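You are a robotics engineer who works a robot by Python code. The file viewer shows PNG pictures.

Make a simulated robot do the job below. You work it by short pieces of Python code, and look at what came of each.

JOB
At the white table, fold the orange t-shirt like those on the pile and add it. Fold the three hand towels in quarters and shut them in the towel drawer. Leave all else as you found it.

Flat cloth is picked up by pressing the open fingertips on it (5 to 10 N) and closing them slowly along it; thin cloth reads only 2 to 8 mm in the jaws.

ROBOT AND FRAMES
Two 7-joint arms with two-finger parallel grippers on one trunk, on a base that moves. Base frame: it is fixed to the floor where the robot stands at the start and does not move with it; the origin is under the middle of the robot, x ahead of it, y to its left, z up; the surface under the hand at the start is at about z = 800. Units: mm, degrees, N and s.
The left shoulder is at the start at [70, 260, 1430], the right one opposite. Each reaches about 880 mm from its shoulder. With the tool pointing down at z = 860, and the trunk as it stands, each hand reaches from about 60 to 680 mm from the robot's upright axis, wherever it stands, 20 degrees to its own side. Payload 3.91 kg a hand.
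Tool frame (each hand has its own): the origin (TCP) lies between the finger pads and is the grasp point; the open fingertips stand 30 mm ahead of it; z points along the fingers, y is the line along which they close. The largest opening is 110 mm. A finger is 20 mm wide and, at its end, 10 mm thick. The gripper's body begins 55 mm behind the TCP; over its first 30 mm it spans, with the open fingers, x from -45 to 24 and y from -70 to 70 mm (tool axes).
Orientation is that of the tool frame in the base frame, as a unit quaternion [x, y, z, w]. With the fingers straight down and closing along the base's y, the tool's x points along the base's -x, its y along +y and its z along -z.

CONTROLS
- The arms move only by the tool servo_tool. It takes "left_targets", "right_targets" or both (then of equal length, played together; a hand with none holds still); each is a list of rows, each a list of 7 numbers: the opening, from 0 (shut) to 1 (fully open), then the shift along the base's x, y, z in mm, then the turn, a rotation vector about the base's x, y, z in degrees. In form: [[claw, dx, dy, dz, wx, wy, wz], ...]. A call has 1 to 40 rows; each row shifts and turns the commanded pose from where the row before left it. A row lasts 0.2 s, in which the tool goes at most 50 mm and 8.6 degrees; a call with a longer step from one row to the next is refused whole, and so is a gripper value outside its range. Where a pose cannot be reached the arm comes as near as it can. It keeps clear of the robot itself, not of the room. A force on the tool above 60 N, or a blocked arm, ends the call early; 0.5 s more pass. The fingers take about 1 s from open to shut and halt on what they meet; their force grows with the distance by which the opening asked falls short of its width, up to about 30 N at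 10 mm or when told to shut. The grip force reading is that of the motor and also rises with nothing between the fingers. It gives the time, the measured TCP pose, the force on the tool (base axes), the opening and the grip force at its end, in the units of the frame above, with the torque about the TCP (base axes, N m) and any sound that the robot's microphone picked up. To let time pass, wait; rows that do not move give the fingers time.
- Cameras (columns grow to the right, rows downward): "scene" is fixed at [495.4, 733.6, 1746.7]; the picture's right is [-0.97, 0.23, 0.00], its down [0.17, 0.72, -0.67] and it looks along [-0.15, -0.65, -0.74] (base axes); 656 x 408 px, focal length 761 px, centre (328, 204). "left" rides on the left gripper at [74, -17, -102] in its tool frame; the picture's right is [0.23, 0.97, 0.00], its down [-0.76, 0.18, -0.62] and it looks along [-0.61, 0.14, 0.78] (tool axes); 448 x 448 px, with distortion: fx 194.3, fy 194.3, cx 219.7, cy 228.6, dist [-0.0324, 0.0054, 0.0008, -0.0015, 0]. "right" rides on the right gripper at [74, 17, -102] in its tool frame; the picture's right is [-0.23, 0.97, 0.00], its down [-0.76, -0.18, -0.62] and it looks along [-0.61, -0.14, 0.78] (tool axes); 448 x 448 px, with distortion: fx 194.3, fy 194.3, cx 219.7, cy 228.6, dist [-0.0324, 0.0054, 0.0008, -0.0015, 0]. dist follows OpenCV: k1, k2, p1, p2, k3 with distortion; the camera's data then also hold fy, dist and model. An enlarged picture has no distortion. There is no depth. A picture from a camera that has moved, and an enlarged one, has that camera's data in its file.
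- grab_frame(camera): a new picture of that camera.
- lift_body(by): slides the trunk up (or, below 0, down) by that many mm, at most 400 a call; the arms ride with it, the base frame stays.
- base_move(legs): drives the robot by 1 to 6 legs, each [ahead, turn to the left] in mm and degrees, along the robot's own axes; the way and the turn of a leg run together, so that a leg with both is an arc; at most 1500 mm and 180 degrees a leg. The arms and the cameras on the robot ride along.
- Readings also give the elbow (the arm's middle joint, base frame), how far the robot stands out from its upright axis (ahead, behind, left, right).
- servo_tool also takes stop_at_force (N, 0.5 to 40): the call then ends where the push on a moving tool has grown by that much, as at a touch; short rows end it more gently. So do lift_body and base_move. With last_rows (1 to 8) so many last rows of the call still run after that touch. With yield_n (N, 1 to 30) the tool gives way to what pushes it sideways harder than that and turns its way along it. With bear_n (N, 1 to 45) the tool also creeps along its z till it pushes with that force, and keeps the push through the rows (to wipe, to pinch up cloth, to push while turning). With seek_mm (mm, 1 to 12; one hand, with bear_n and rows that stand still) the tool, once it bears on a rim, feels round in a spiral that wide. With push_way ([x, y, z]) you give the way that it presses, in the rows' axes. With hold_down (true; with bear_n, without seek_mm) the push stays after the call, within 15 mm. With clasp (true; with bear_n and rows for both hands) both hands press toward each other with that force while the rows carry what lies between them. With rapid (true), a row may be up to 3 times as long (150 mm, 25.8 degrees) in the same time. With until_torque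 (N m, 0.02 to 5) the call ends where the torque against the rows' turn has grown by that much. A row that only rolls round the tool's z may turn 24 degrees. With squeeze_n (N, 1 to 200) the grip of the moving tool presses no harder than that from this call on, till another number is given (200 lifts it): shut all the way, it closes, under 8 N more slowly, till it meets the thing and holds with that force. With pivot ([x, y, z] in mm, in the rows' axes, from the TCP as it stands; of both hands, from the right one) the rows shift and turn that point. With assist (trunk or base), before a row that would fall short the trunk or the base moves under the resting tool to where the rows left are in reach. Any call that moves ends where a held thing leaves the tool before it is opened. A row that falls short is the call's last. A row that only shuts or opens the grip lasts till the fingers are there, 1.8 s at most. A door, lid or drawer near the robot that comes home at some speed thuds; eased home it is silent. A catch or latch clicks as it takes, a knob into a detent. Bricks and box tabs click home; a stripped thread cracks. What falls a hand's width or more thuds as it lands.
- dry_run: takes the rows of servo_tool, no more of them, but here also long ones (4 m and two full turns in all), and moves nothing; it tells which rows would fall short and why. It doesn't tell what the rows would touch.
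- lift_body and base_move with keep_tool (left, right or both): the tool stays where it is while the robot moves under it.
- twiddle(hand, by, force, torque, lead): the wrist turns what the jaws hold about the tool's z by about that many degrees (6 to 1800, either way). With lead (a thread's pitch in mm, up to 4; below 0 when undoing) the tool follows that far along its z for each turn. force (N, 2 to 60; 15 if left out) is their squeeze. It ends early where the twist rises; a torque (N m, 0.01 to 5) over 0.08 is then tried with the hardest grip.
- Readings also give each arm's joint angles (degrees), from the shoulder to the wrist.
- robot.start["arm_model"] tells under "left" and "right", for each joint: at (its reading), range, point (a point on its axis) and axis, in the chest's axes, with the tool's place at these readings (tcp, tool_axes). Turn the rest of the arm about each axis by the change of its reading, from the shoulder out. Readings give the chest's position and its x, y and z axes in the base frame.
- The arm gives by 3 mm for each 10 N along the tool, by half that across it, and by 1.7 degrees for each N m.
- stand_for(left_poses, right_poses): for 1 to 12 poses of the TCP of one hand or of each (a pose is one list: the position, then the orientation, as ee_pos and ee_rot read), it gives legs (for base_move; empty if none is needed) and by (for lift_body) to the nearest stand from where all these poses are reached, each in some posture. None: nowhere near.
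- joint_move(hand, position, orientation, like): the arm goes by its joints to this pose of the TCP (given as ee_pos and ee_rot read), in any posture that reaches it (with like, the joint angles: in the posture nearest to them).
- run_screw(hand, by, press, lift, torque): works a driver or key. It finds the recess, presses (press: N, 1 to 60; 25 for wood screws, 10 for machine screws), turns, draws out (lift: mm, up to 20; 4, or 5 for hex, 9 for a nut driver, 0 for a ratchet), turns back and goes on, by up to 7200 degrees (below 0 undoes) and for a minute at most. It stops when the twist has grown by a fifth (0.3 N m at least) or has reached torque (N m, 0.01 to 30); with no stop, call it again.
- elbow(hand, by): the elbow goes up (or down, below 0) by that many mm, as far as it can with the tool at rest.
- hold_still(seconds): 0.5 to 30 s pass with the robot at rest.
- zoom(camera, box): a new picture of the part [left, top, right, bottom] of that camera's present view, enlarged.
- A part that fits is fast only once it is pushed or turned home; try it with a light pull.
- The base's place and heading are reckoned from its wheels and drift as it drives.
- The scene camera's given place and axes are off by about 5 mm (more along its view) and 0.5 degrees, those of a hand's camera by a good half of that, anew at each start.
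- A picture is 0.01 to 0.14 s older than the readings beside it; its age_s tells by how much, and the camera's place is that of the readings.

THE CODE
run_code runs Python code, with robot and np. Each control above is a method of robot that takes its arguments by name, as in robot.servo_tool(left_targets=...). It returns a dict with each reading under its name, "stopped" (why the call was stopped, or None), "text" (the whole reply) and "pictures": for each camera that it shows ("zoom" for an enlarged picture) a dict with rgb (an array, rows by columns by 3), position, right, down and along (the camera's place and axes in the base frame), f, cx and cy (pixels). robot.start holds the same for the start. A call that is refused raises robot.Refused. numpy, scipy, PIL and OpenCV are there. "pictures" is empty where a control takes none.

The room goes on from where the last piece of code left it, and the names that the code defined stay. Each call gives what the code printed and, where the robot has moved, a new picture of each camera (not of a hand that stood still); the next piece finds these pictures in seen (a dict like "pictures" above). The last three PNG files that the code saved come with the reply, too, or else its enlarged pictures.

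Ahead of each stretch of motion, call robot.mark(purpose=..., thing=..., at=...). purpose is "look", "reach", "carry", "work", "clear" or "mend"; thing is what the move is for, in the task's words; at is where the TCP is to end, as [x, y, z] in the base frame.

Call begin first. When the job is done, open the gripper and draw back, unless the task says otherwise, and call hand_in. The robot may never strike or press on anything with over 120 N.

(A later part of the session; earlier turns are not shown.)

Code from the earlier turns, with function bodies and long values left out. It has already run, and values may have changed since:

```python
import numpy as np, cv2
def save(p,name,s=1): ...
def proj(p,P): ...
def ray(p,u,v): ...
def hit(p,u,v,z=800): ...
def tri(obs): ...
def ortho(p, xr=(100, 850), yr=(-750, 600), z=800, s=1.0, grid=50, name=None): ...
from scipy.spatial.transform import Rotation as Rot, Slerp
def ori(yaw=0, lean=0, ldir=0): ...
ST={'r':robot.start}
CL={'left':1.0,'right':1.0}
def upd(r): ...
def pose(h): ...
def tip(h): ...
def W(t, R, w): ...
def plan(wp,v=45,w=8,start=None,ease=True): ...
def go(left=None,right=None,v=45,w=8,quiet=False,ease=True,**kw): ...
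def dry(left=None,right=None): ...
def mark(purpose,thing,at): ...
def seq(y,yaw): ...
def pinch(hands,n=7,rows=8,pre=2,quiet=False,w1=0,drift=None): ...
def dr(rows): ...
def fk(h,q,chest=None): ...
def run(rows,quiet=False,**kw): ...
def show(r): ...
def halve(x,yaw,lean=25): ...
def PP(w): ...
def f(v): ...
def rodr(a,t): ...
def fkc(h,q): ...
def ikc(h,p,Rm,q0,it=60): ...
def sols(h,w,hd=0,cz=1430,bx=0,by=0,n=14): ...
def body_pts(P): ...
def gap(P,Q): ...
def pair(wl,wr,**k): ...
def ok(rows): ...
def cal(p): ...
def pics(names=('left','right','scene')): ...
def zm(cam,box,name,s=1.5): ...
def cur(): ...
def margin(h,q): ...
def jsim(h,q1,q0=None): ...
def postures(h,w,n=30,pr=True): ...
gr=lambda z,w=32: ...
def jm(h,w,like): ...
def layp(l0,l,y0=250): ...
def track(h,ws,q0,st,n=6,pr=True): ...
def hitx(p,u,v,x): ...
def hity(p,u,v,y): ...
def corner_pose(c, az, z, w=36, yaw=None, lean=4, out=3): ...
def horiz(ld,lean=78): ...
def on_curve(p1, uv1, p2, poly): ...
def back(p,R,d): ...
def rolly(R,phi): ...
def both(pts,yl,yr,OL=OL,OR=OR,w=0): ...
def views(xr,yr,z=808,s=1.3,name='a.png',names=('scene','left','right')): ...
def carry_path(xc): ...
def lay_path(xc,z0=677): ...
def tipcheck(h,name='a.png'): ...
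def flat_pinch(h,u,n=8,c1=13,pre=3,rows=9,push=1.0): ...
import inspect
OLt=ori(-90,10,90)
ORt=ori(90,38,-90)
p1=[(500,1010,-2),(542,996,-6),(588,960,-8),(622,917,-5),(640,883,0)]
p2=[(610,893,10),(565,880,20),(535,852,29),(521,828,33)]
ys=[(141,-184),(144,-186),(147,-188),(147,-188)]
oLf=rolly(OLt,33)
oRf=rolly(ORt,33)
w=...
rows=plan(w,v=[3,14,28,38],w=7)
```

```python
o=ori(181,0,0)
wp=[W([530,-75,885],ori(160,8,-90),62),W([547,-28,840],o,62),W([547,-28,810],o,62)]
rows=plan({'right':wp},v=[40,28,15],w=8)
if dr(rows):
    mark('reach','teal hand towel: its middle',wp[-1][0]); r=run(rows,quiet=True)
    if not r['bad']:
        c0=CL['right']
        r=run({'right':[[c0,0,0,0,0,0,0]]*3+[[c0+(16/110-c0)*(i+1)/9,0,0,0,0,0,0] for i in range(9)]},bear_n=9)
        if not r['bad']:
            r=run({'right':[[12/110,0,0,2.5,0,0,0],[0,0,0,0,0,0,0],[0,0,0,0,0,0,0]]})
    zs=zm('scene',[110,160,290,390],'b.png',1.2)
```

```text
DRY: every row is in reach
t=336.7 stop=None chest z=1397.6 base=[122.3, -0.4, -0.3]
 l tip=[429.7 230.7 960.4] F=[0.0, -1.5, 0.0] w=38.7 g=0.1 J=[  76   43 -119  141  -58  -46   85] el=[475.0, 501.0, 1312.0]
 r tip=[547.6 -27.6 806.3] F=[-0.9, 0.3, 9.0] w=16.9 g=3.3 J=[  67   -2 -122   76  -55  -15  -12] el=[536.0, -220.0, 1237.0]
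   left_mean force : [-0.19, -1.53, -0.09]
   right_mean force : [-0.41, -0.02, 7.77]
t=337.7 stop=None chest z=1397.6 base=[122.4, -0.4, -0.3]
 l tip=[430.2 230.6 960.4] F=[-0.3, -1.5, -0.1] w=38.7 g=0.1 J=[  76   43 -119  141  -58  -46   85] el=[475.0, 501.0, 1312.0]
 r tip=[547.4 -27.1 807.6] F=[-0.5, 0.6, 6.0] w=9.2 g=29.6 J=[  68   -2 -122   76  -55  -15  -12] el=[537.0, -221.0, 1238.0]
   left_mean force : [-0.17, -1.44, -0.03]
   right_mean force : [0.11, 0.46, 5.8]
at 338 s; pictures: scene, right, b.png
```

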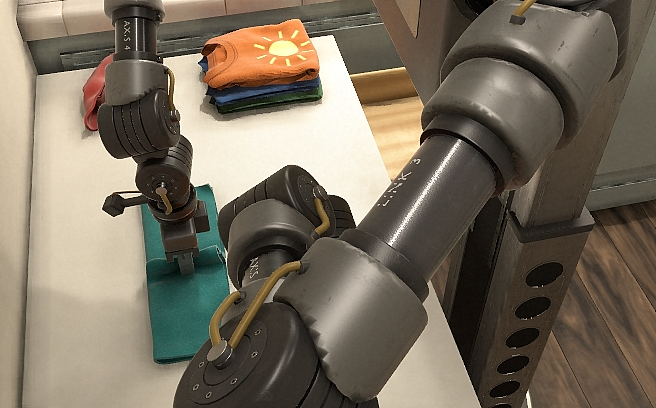

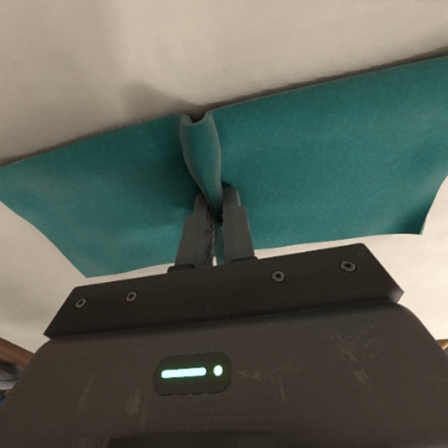

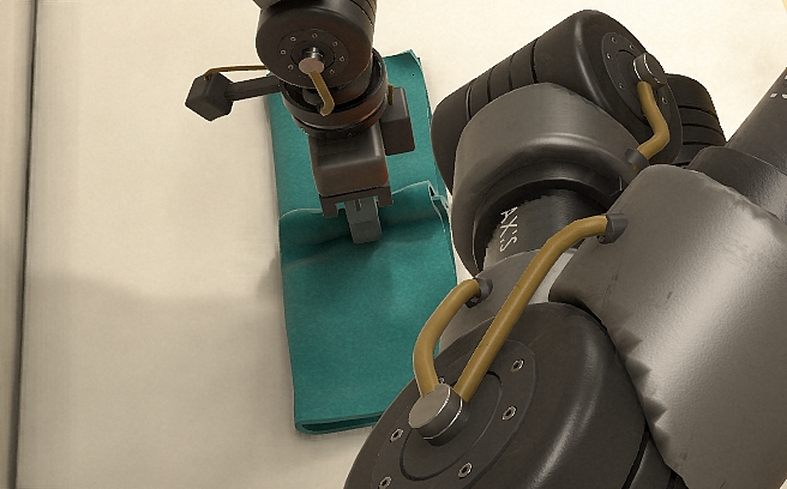

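```python
wp=[W([547,-28,900],o,0),W([545,-35,1000],ori(181,4,-90),0)]
rows=plan({'right':wp},v=22)
mark('work','teal hand towel: second fold',wp[-1][0]); r=run(rows)
zs=zm('scene',[90,90,270,330],'a.png',1.2)
zr=zm('right',[112,60,336,284],'b.png',1.4)
def carry2(xc,z0=677):
    return [W([460,-170,1000],ori(140,28,-90),0),W([320,-268,995],ori(85,42,-95),0),W([xc+75,-270,985],ori(35,40,-92),0),W([xc+10,-250,935],ori(8,35,-90),0),W([xc,-228,z0+190],ori(0,30,-90),0)]
rows=plan({'right':carry2(72)},v=35,w=8); dr(rows); print(len(rows['right']))
```

```text
t=340.9 stop=None chest z=1397.5 base=[122.3, -0.4, -0.3]
 l tip=[430.4 230.6 960.3] F=[-0.2, -1.4, 0.2] w=38.7 g=0.0 J=[  76   43 -119  141  -58  -46   85] el=[475.0, 501.0, 1312.0]
 r tip=[544.6 -37.1 998.1] F=[-0.2, 0.1, 0.1] w=9.0 g=30.3 J=[  87    7 -108  107  -69   -9    8] el=[572.0, -278.0, 1365.0]
DRY: every row is in reach
26
at 342 s; pictures: scene, right, a.png, b.png
```

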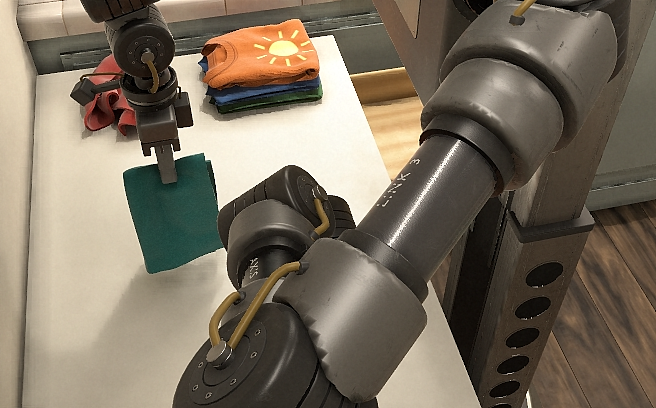

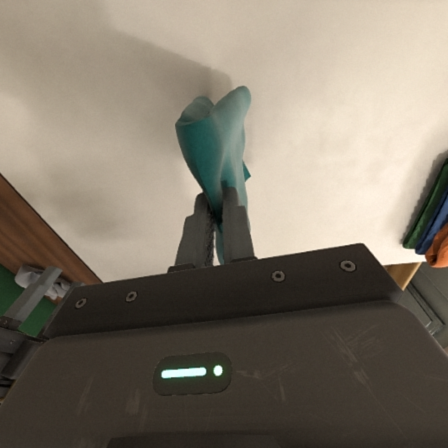

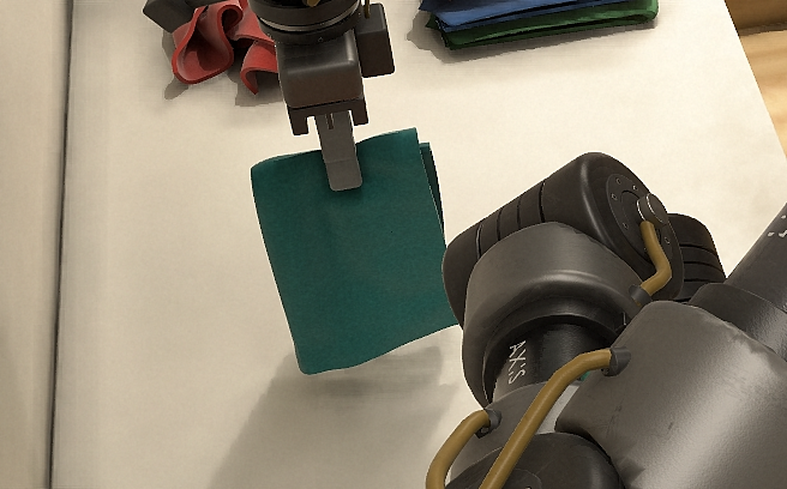

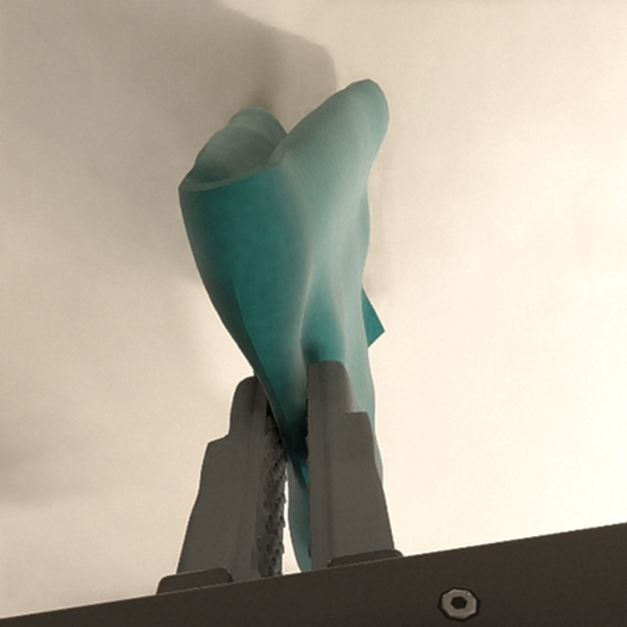

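```python
mark('carry','teal hand towel to the towel drawer',carry2(72)[-1][0]); r=run(rows)
zs=zm('scene',[330,20,520,230],'a.png',1.2)
P=pics(('right',)); save(ortho(P['right'],xr=(-160,300),yr=(-520,-130),s=1.6,z=680,grid=50),'b.png')
```

```text
t=347.8 stop=None chest z=1397.5 base=[122.3, -0.4, -0.3]
 l tip=[430.3 230.5 960.3] F=[-0.3, -1.4, 0.0] w=38.7 g=0.0 J=[  76   43 -119  141  -58  -46   85] el=[475.0, 501.0, 1312.0]
 r tip=[  71.5 -227.7  866.6] F=[-0.2, 0.5, 0.1] w=8.6 g=29.5 J=[  -4   62 -120  126   38  -27   67] el=[167.0, -582.0, 1199.0]
at 348 s; pictures: scene, right, a.png, b.png
```

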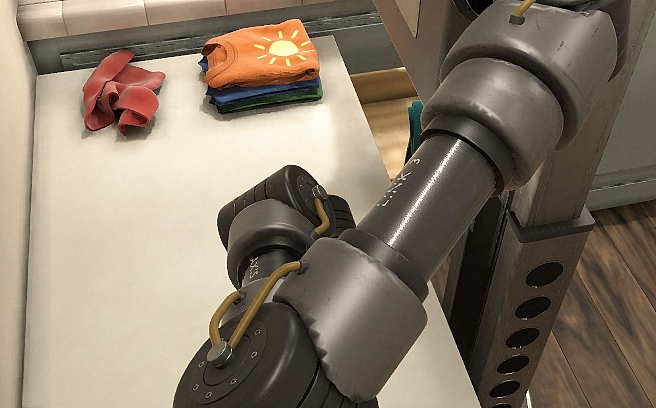

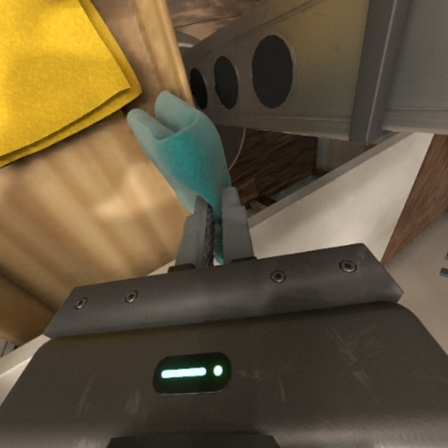

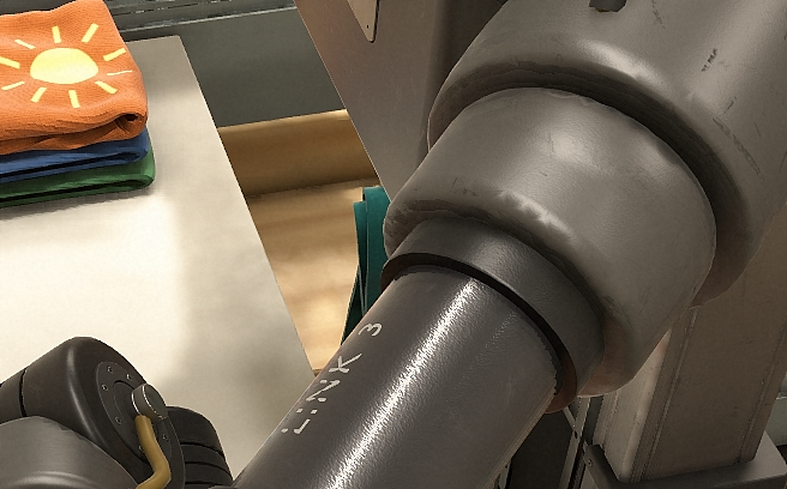

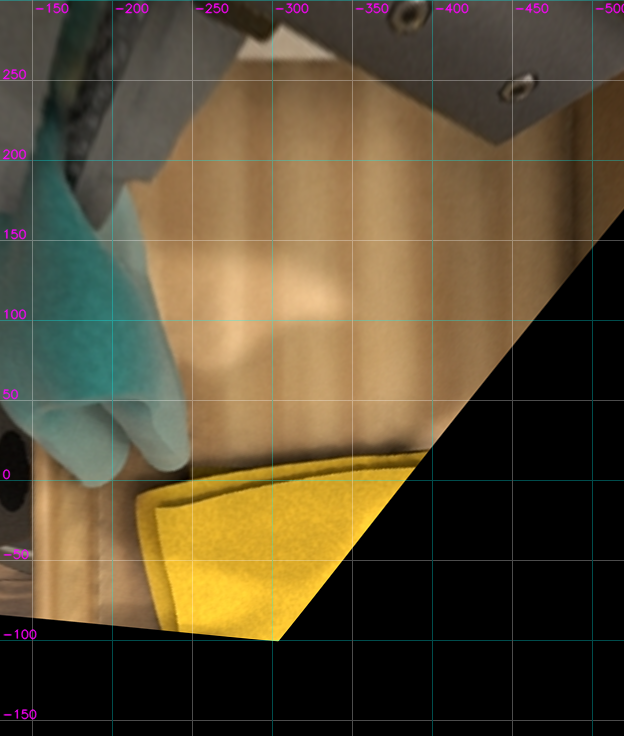

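```python
xc=86
wp=[W([xc-4,-250,849],ori(0,29,-90),0),W([xc,-292,826],ori(0,26,-90),0),W([xc,-335,792],ori(0,23,-90),0),W([xc,-373,748],ori(0,19,-90),0),W([xc,-396,706],ori(0,14,-90),0)]
rows=plan({'right':wp},v=20,w=6)
if dr(rows):
    mark('carry','teal hand towel into the towel drawer',wp[-1][0]); r=run(rows)
    P=pics(('right',)); save(ortho(P['right'],xr=(-160,300),yr=(-520,-130),s=1.6,z=690,grid=50),'b.png')
```

```text
DRY: every row is in reach
t=351.6 stop=None chest z=1397.0 base=[122.3, -0.4, -0.3]
 l tip=[430.4 230.5 960.4] F=[0.0, -1.3, 0.1] w=38.7 g=0.1 J=[  76   43 -119  141  -59  -46   85] el=[476.0, 501.0, 1312.0]
 r tip=[  85.9 -395.8  706.4] F=[-0.1, 0.2, 0.7] w=8.5 g=30.5 J=[   1   60 -116   91   25  -18   90] el=[185.0, -572.0, 1181.0]
at 352 s; pictures: scene, right, b.png
```

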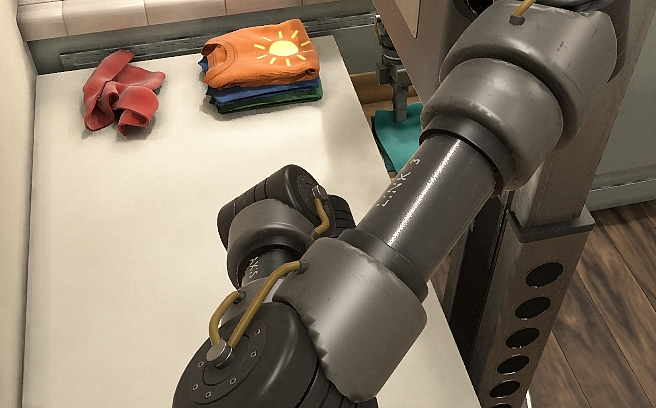

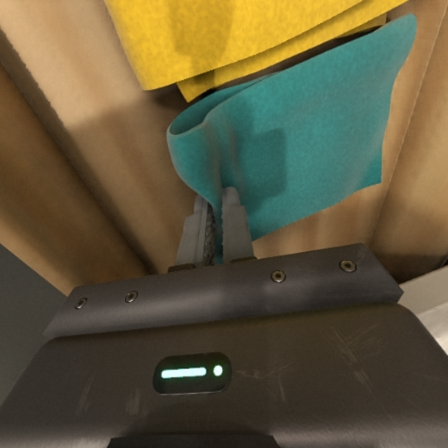

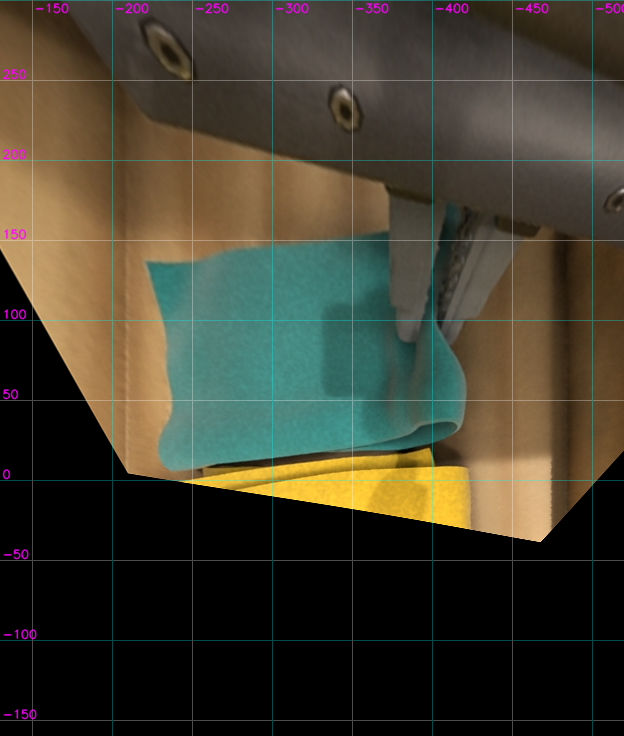

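```python
a=zm('right',[290,0,448,200],'a.png',1.8)
b=zm('scene',[360,90,440,180],'b.png',1.3)
```

```text
at 352 s; pictures: a.png, b.png
```

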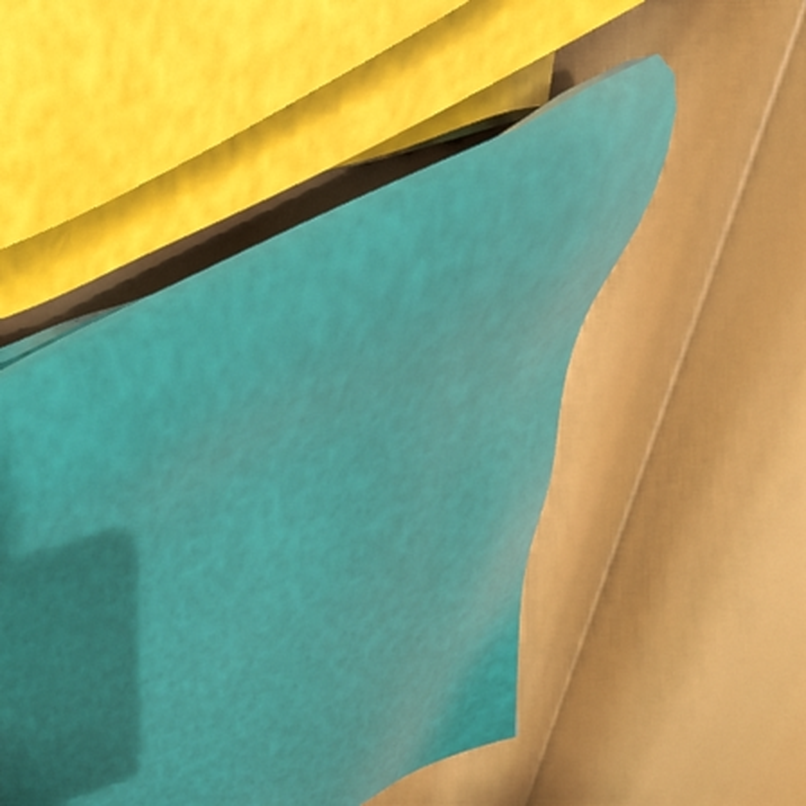

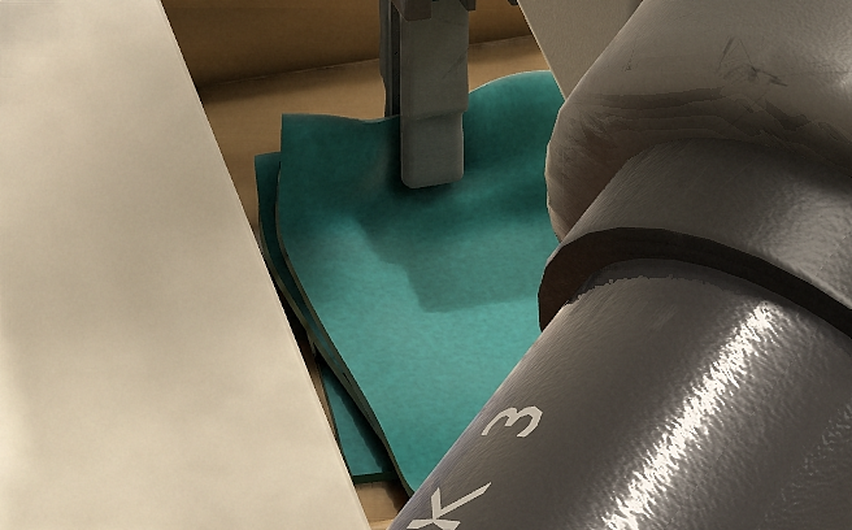

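```python
zs_red=zm('scene',[70,40,180,145],'a.png',2.0)
save(ortho(zs_red,xr=(520,740),yr=(-640,-330),s=3,z=815,grid=25),'b.png')
```

```text
at 352 s; pictures: a.png, b.png
```

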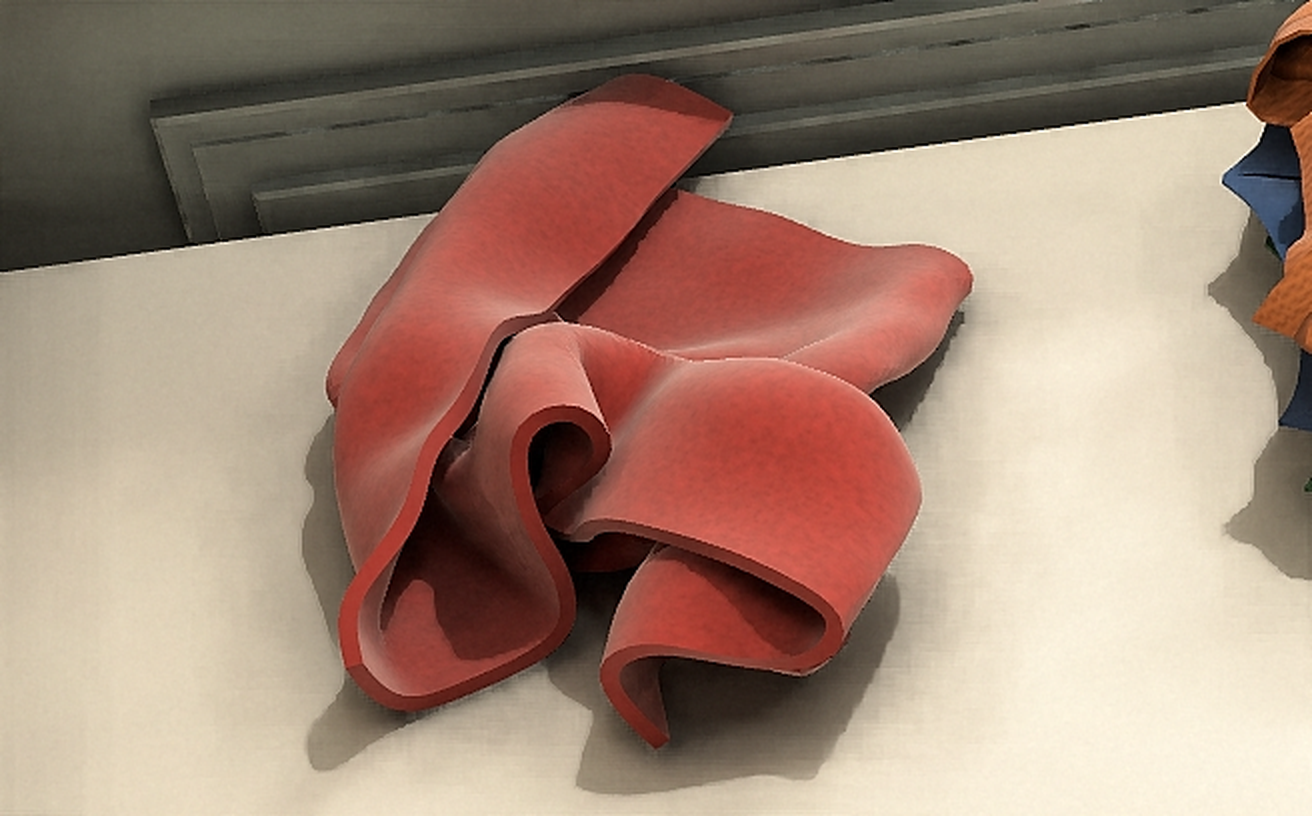

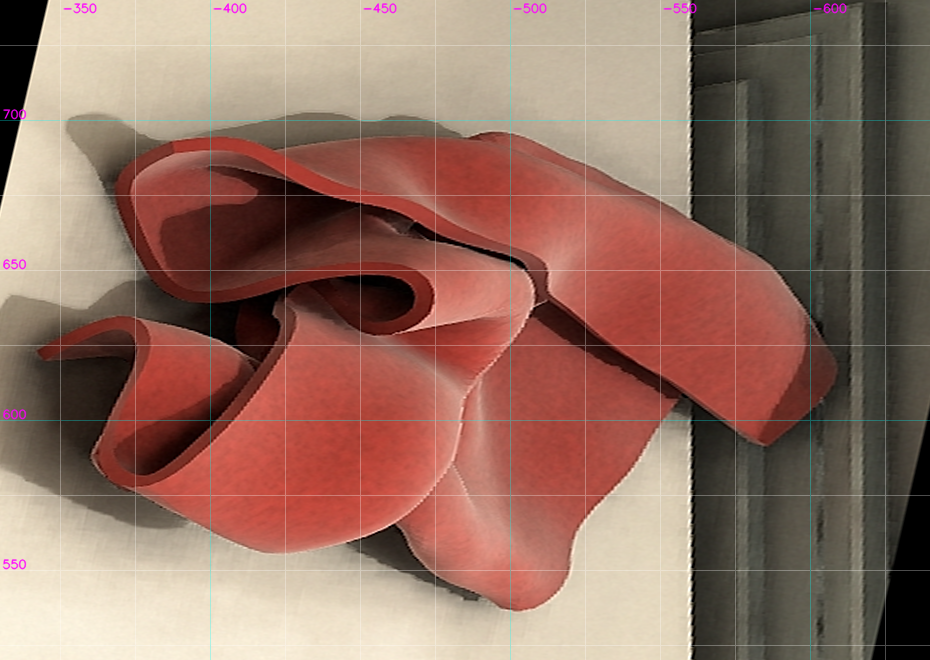

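```python
wp1=[W([xc,-404,708],ori(0,14,-90),28),W([xc,-412,745],ori(0,14,-90),30),W([xc,-400,830],ori(0,20,-90),32)]
rows=plan({'right':wp1},v=[3,16,32])
wp2=[W([130,-385,925],ori(15,28,-90),34),W([290,-345,975],ori(45,22,-90),36),W([480,-310,965],ori(75,8,90),36),W([612,-300,925],ori(90,35,90),36)]
st={'right':wp1[-1]}
allrows=plan({'right':wp1+wp2},v=[3,16,32,42,45,45,40]); print(len(allrows['right']))
if dr(allrows):
    mark('clear','teal hand towel',wp1[-1][0]); r=run(rows,quiet=True)
    P=pics(('right','scene')); save(P['right'],'a.png',1.8); save(ortho(P['right'],xr=(-160,300),yr=(-520,-130),s=1.6,z=700,grid=50),'b.png')
    zm('scene',[360,90,440,180],'c.png',1.3)
```

```text
25
DRY: every row is in reach
at 354 s; pictures: scene, right, a.png, b.png, c.png
```

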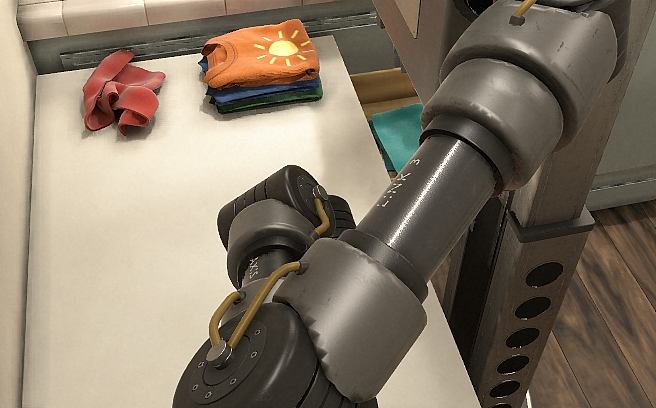

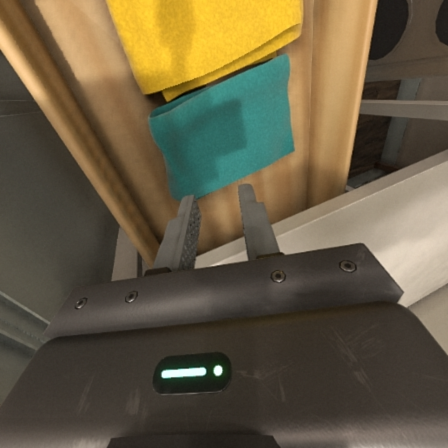

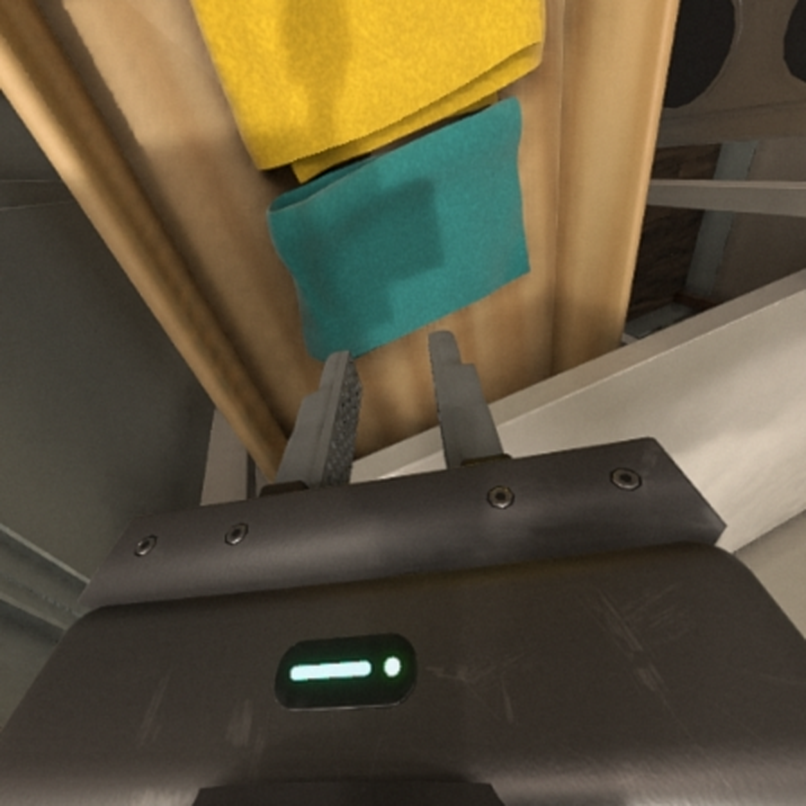

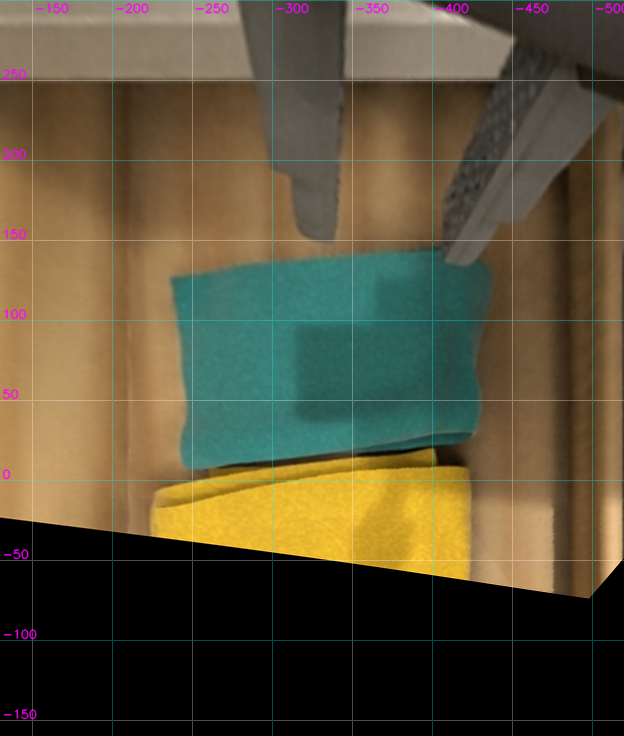

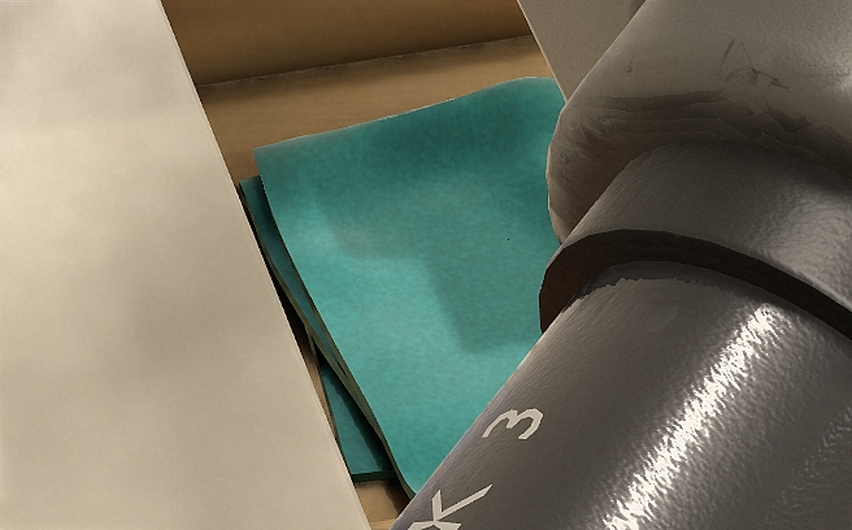

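```python
rows=plan({'right':wp2},v=[42,45,45,40])
if dr(rows):
    mark('reach','red hand towel: a corner',wp2[-1][0]); r=run(rows)
    P=pics(('right',)); c=proj(P['right'],np.array([620,-460,830.])); print(c)
    x0=int(np.clip(c[0]-110,0,228)); y0=int(np.clip(c[1]-110,0,228))
    zr=zm('right',[x0,y0,x0+220,y0+220],'a.png',2.2)
```

```text
DRY: every row is in reach
t=357.9 stop=None chest z=1394.8 base=[122.3, -0.3, -0.3]
 l tip=[430.4 230.5 960.5] F=[-0.3, -1.7, 0.3] w=38.7 g=0.0 J=[  76   43 -119  142  -59  -46   86] el=[477.0, 500.0, 1311.0]
 r tip=[ 613.2 -300.5  925. ] F=[-0.4, -0.3, 1.0] w=34.9 g=0.1 J=[  85    6 -137   85  -77   -6   83] el=[570.0, -281.0, 1341.0]
[199.64978297  80.01819836]
at 358 s; pictures: scene, right, a.png
```

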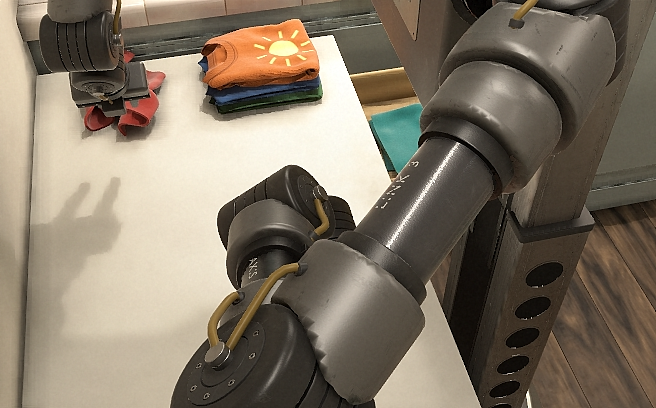

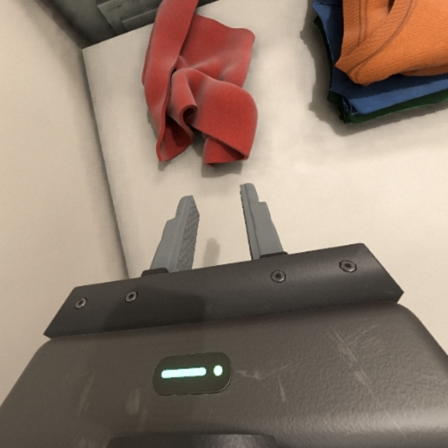

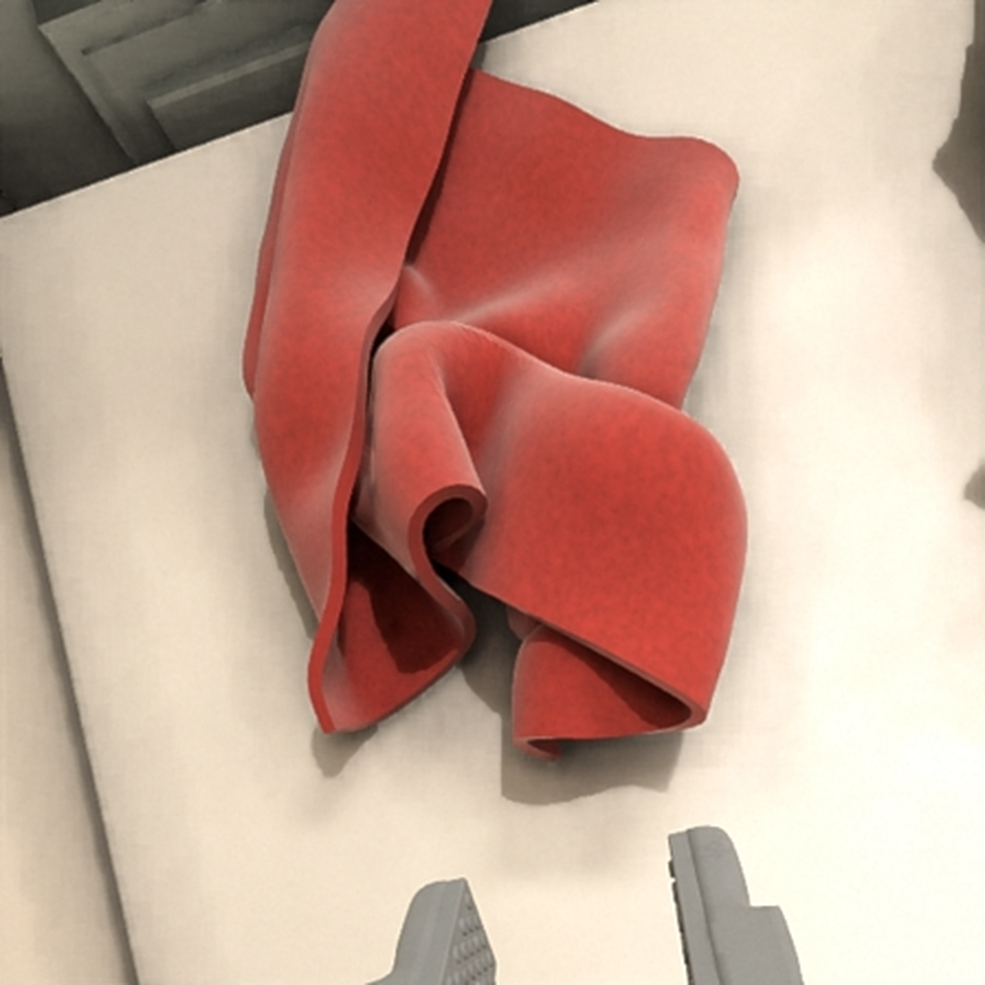

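```python
pairs=[((660,745),(553,756)),((610,670),(519,742)),((650,652),(560,740)),((812,668),(690,724)),((835,625),(700,708)),((600,530),(505,606)),((605,445),(482,502)),((560,412),(450,490)),((520,470),(415,540)),((568,610),(468,640)),((410,705),(345,732)),((350,660),(322,722)),((352,600),(316,670)),((425,480),(342,520)),((510,325),(372,335)),((555,315),(392,298))]
pts=[]
for a,b in pairs:
    X,e=tri([(zs_red,a[0]/2,a[1]/2),(zr,b[0]/2.2,b[1]/2.2)]); pts.append(X); print(a,b,X,e)
pts=np.array(pts); print(np.round(np.cumsum(np.linalg.norm(np.diff(pts,axis=0),axis=1))))
zr2=zm('right',[185,125,265,185],'a.png',2)
zs2=zm('scene',[100,100,160,145],'b.png',1.5)
```

```text
(660, 745) (553, 756) [ 625.9 -359.1  801.2] [2.1, 2.1]
(610, 670) (519, 742) [ 632.3 -358.4  826.9] [1.9, 1.9]
(650, 652) (560, 740) [ 620.7 -354.4  833.6] [0.6, 0.6]
(812, 668) (690, 724) [ 584.4 -353.2  822.7] [0.6, 0.6]
(835, 625) (700, 708) [ 579.2 -354.6  832.9] [1.5, 1.5]
(600, 530) (505, 606) [ 628.5 -391.4  841.3] [0.1, 0.1]
(605, 445) (482, 502) [ 627.  -417.8  845.4] [1.8, 1.8]
(560, 412) (450, 490) [ 633.8 -415.1  858.8] [0.7, 0.7]
(520, 470) (415, 540) [ 646.9 -411.8  846.7] [1.9, 1.9]
(568, 610) (468, 640) [ 643.1 -395.4  816.2] [2.4, 2.4]
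(410, 705) (345, 732) [ 684.9 -376.4  813.3] [6.4, 6.4]
(350, 660) (322, 722) [ 691.4 -377.9  825.9] [2.0, 2.0]
(352, 600) (316, 670) [ 688.4 -391.   832.2] [1.1, 1.1]
(425, 480) (342, 520) [ 670.8 -430.2  833.3] [1.4, 1.4]
(510, 325) (372, 335) [ 647.  -465.1  848.7] [1.9, 1.9]
(555, 315) (392, 298) [ 639.7 -480.4  838.9] [3.9, 3.9]
[ 26.  40.  78.  90. 152. 179. 194. 212. 247. 293. 307. 322. 365. 410.
 430.]
at 358 s; pictures: a.png, b.png
```

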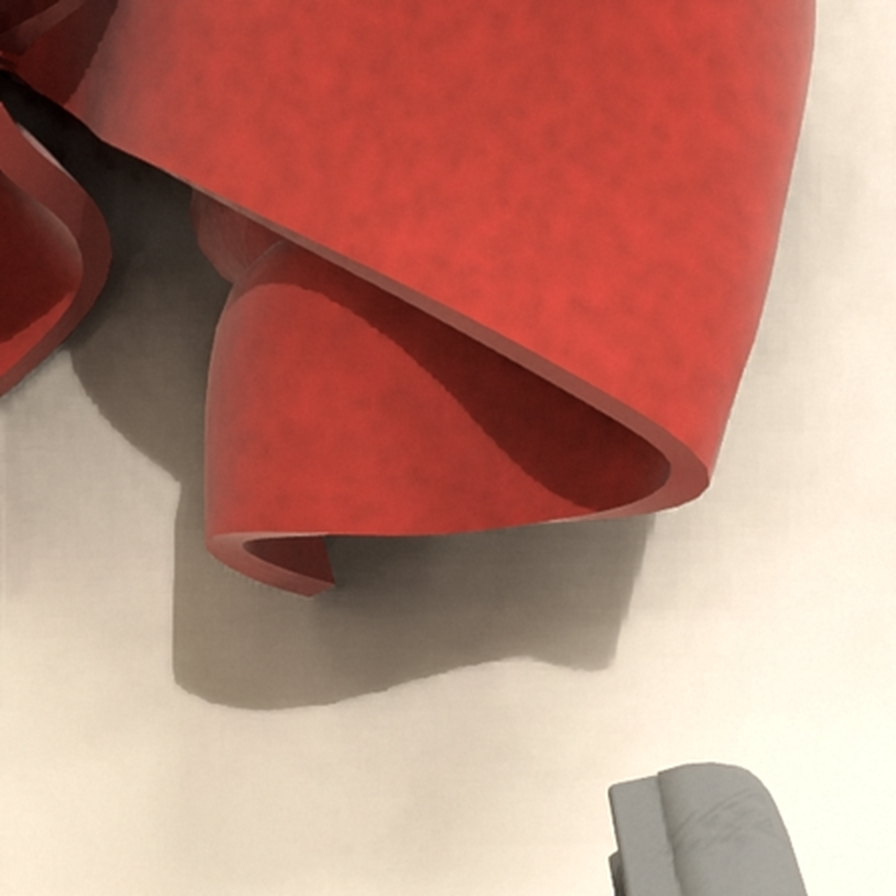

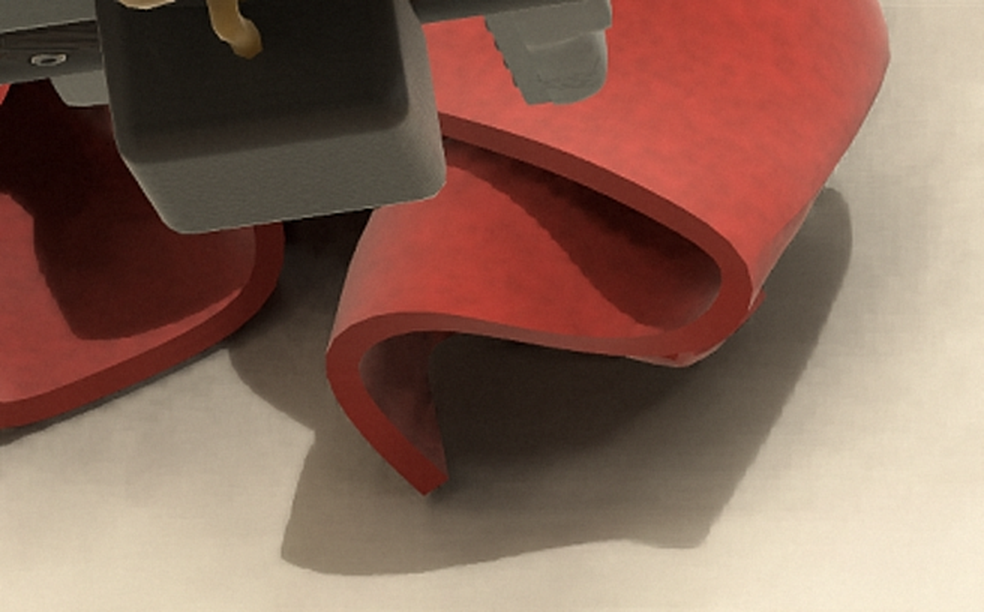

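```python
zr3=zm('right',[145,115,205,175],'a.png',2)
zs3=zm('scene',[75,95,125,140],'b.png',1.5)
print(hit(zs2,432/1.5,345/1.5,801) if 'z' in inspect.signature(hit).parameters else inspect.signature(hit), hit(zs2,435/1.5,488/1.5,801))
```

```text
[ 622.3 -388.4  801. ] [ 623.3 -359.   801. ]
at 358 s; pictures: a.png, b.png
```

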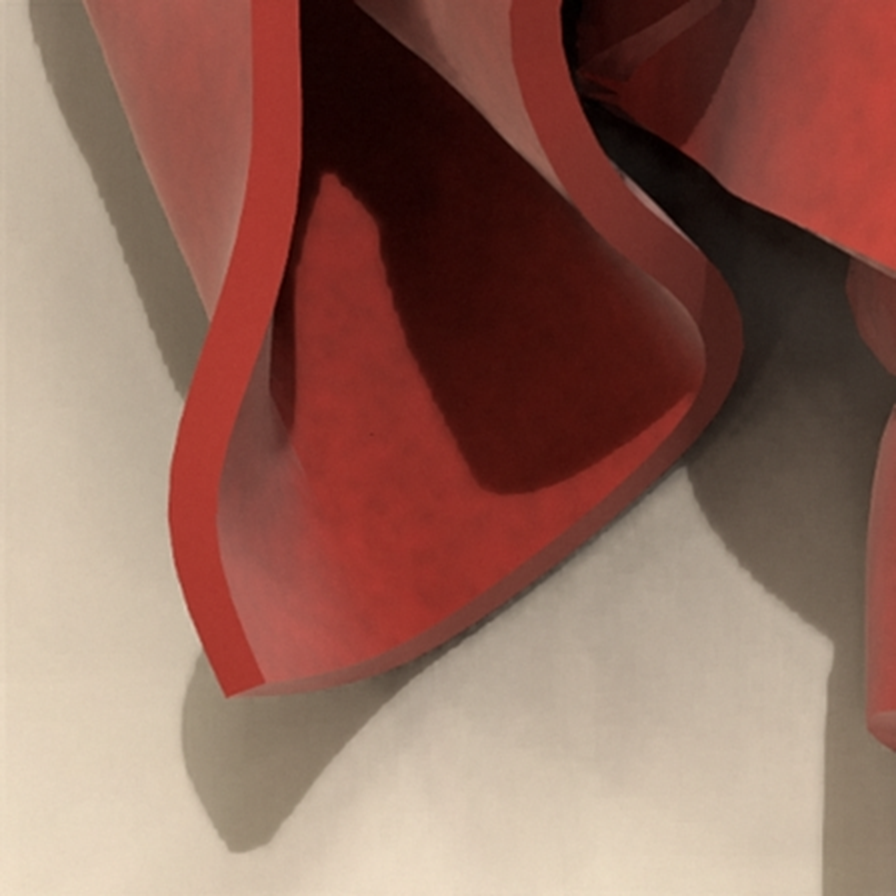

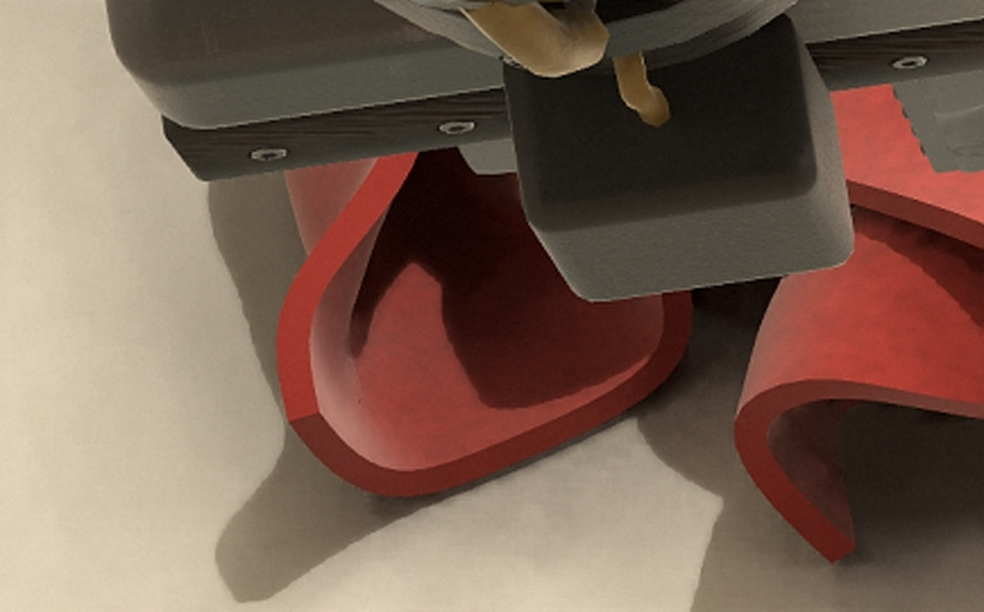

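```python
B,e=tri([(zs3,303/1.5,420/1.5),(zr3,247/2,692/2)]); print(B,e)
print(tri([(zs3,295/1.5,350/1.5),(zr3,195/2,500/2)]), tri([(zs3,395/1.5,483/1.5),(zr3,370/2,672/2)]))
print('wrist edge',[hit(seen['scene'],42,40,z) for z in (1100,1150,1200)])
oB=ori(88,40,96); T=np.array([685.5,-396,813])
wp=[W(back(T,oB,60)+[-8,0,6],oB,30),W(back(T,oB,30),oB,28),W(T,oB,28)]
rows=plan({'right':wp},v=[32,22,13]); dr(rows)
```

```text
[ 690.  -374.5  825.9] [1.4, 1.4]
(array([ 691.9, -393.2,  822.8]), [1.9, 1.9]) (array([ 682.8, -379.3,  809.2]), [2.5, 2.5])
wrist edge [array([ 688.6, -228.1, 1100. ]), array([ 673.7, -153.8, 1150. ]), array([ 658.7,  -79.4, 1200. ])]
DRY: every row is in reach
at 358 s; pictures: scene
```

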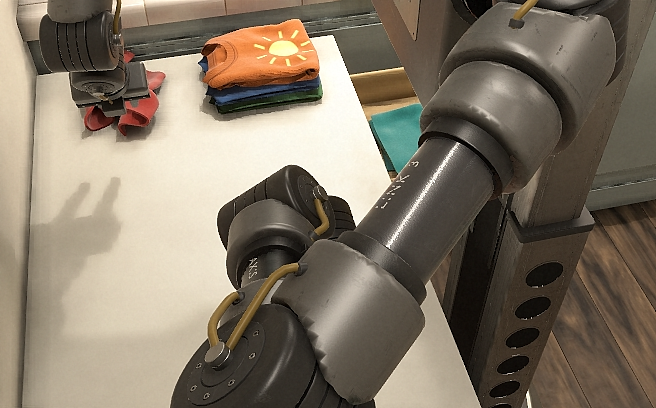

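```python
T=np.array([686.5,-394,812])
wp=[W(back(T,oB,62)+[-8,0,6],oB,30),W(back(T,oB,32),oB,28),W(T,oB,28)]
rows=plan({'right':wp},v=[32,22,13])
mark('reach','red hand towel: a corner',wp[-1][0]); r=run(rows)
zr=zm('right',[150,130,290,270],'a.png',2)
```

```text
t=360.1 stop=None chest z=1397.9 base=[122.3, -0.3, -0.3]
 l tip=[430.4 230.6 960.3] F=[-0.2, -1.4, 0.0] w=38.7 g=0.1 J=[  76   43 -119  141  -59  -46   85] el=[475.0, 501.0, 1311.0]
 r tip=[ 685.9 -393.9  811.3] F=[-0.4, -0.2, 0.7] w=27.7 g=0.1 J=[  63    8 -127   36  -68  -20   46] el=[522.0, -284.0, 1208.0]
at 360 s; pictures: scene, right, a.png
```

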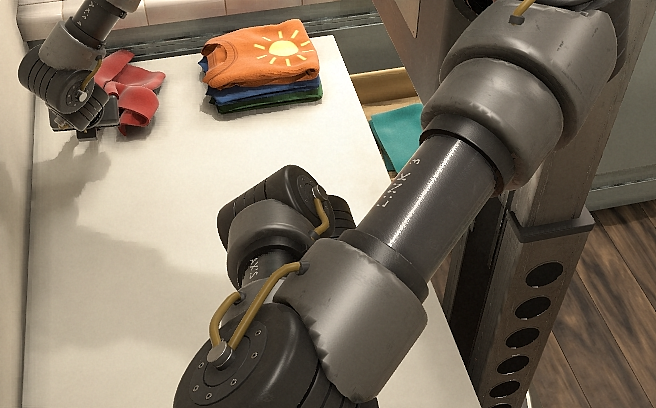

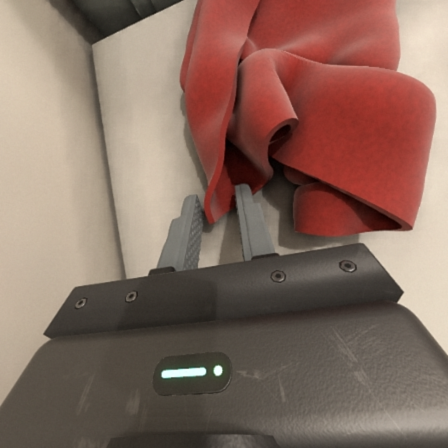

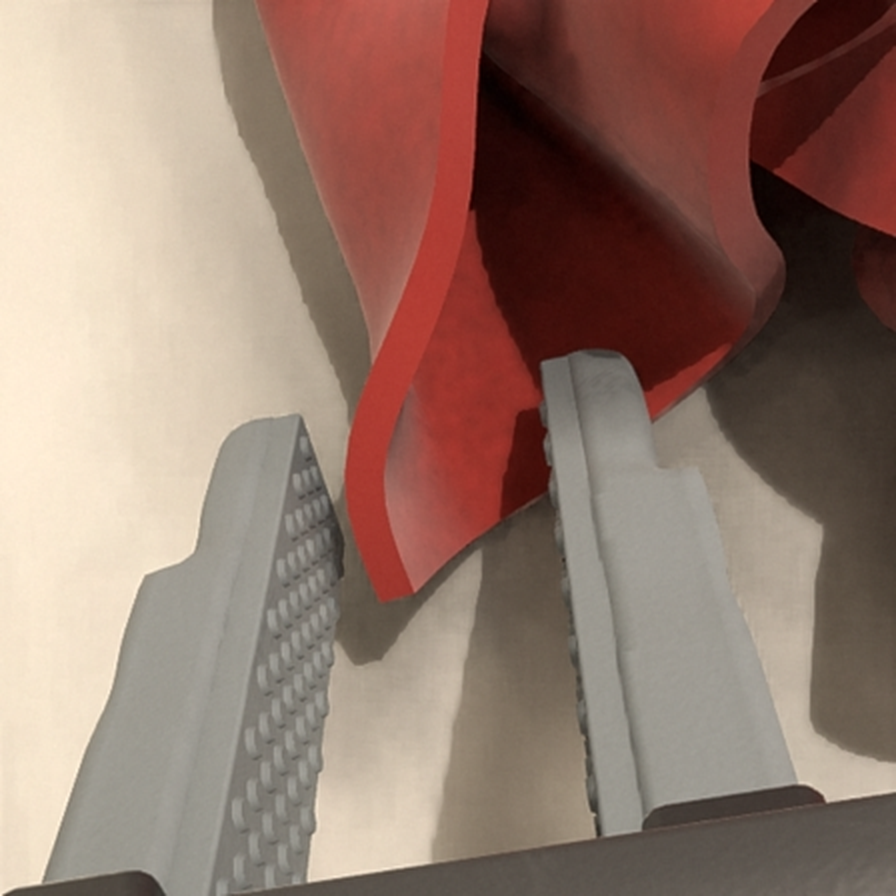

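```python
p,R=pose('right')
for o2 in [(zr3,247/2,692/2),(zs3,303/1.5,420/1.5)]:
    X,e=tri([(zr,397/2,597/2),o2]); print(X,e,np.round(R.inv().apply(X-p),1))
X,e=tri([(zr,397/2,597/2),(zr3,247/2,692/2),(zs3,303/1.5,420/1.5)]); print(X,e,np.round(R.inv().apply(X-p),1))
```

```text
[ 691.6 -375.3  825.2] [0.2, 0.2] [-5.9 -7.   7.9]
[ 690.2 -375.2  824.9] [1.3, 1.3] [-6.1 -5.5  8. ]
[ 690.6 -375.1  825.4] [0.8, 1.0, 1.8] [-5.8 -6.   7.6]
at 360 s; pictures: none, as the robot has not moved
```

```python
r=run({'right':[[0,3.5,-1.5,-0.3,0,0,0],[0,0,0,0,0,0,0]]})
wr=[W([680,-385,890],ori(90,32,96),0),W([650,-335,1070],ori(105,8,96),0),W([605,-190,1225],ori(135,20,-90),0),W([570,-20,1272],ori(160,35,-90),0)]
pl,Rl=pose('left'); oRdy=horiz(100,72); SL=Slerp([0,1],Rot.concatenate([Rl,oRdy]))
wl=[W([435,231,965],SL(0.08),38),W([455,222,985],SL(0.4),38),W([485,195,1000],SL(0.75),38),W([500,165,1000],oRdy,38)]
rows=plan({'left':wl,'right':wr},v=[26,36,36,30],w=7); print(len(rows['left']))
if ST['r']['right_grasp_force']>20 and ST['r']['right_width']>1.5 and dr(rows):
    mark('work','red hand towel: lift it by its corner',wr[-1][0]); r=run(rows)
```

```text
t=360.8 stop=None chest z=1397.9 base=[122.3, -0.3, -0.3]
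 l tip=[430.3 230.7 960.3] F=[-0.1, -1.4, 0.2] w=38.7 g=0.0 J=[  76   43 -119  141  -59  -46   85] el=[475.0, 501.0, 1311.0]
 r tip=[ 689.2 -395.   811. ] F=[-0.4, -0.3, 0.8] w=2.9 g=30.1 J=[  62    7 -127   34  -67  -20   45] el=[521.0, -280.0, 1206.0]
22
DRY: every row is in reach
t=365.6 stop=None chest z=1396.6 base=[122.3, -0.3, -0.3]
 l tip=[500.5 165.3 999.3] F=[-2.4, -3.4, -2.4] w=38.7 g=0.0 J=[  48   63 -102  112    2   21   41] el=[339.0, 583.0, 1258.0]
 r tip=[ 569.7  -19.9 1272.3] F=[-0.4, 0.7, 0.2] w=2.9 g=29.4 J=[110  30 -93 120 -51  15  31] el=[517.0, -424.0, 1511.0]
at 366 s; pictures: scene, right, left
```

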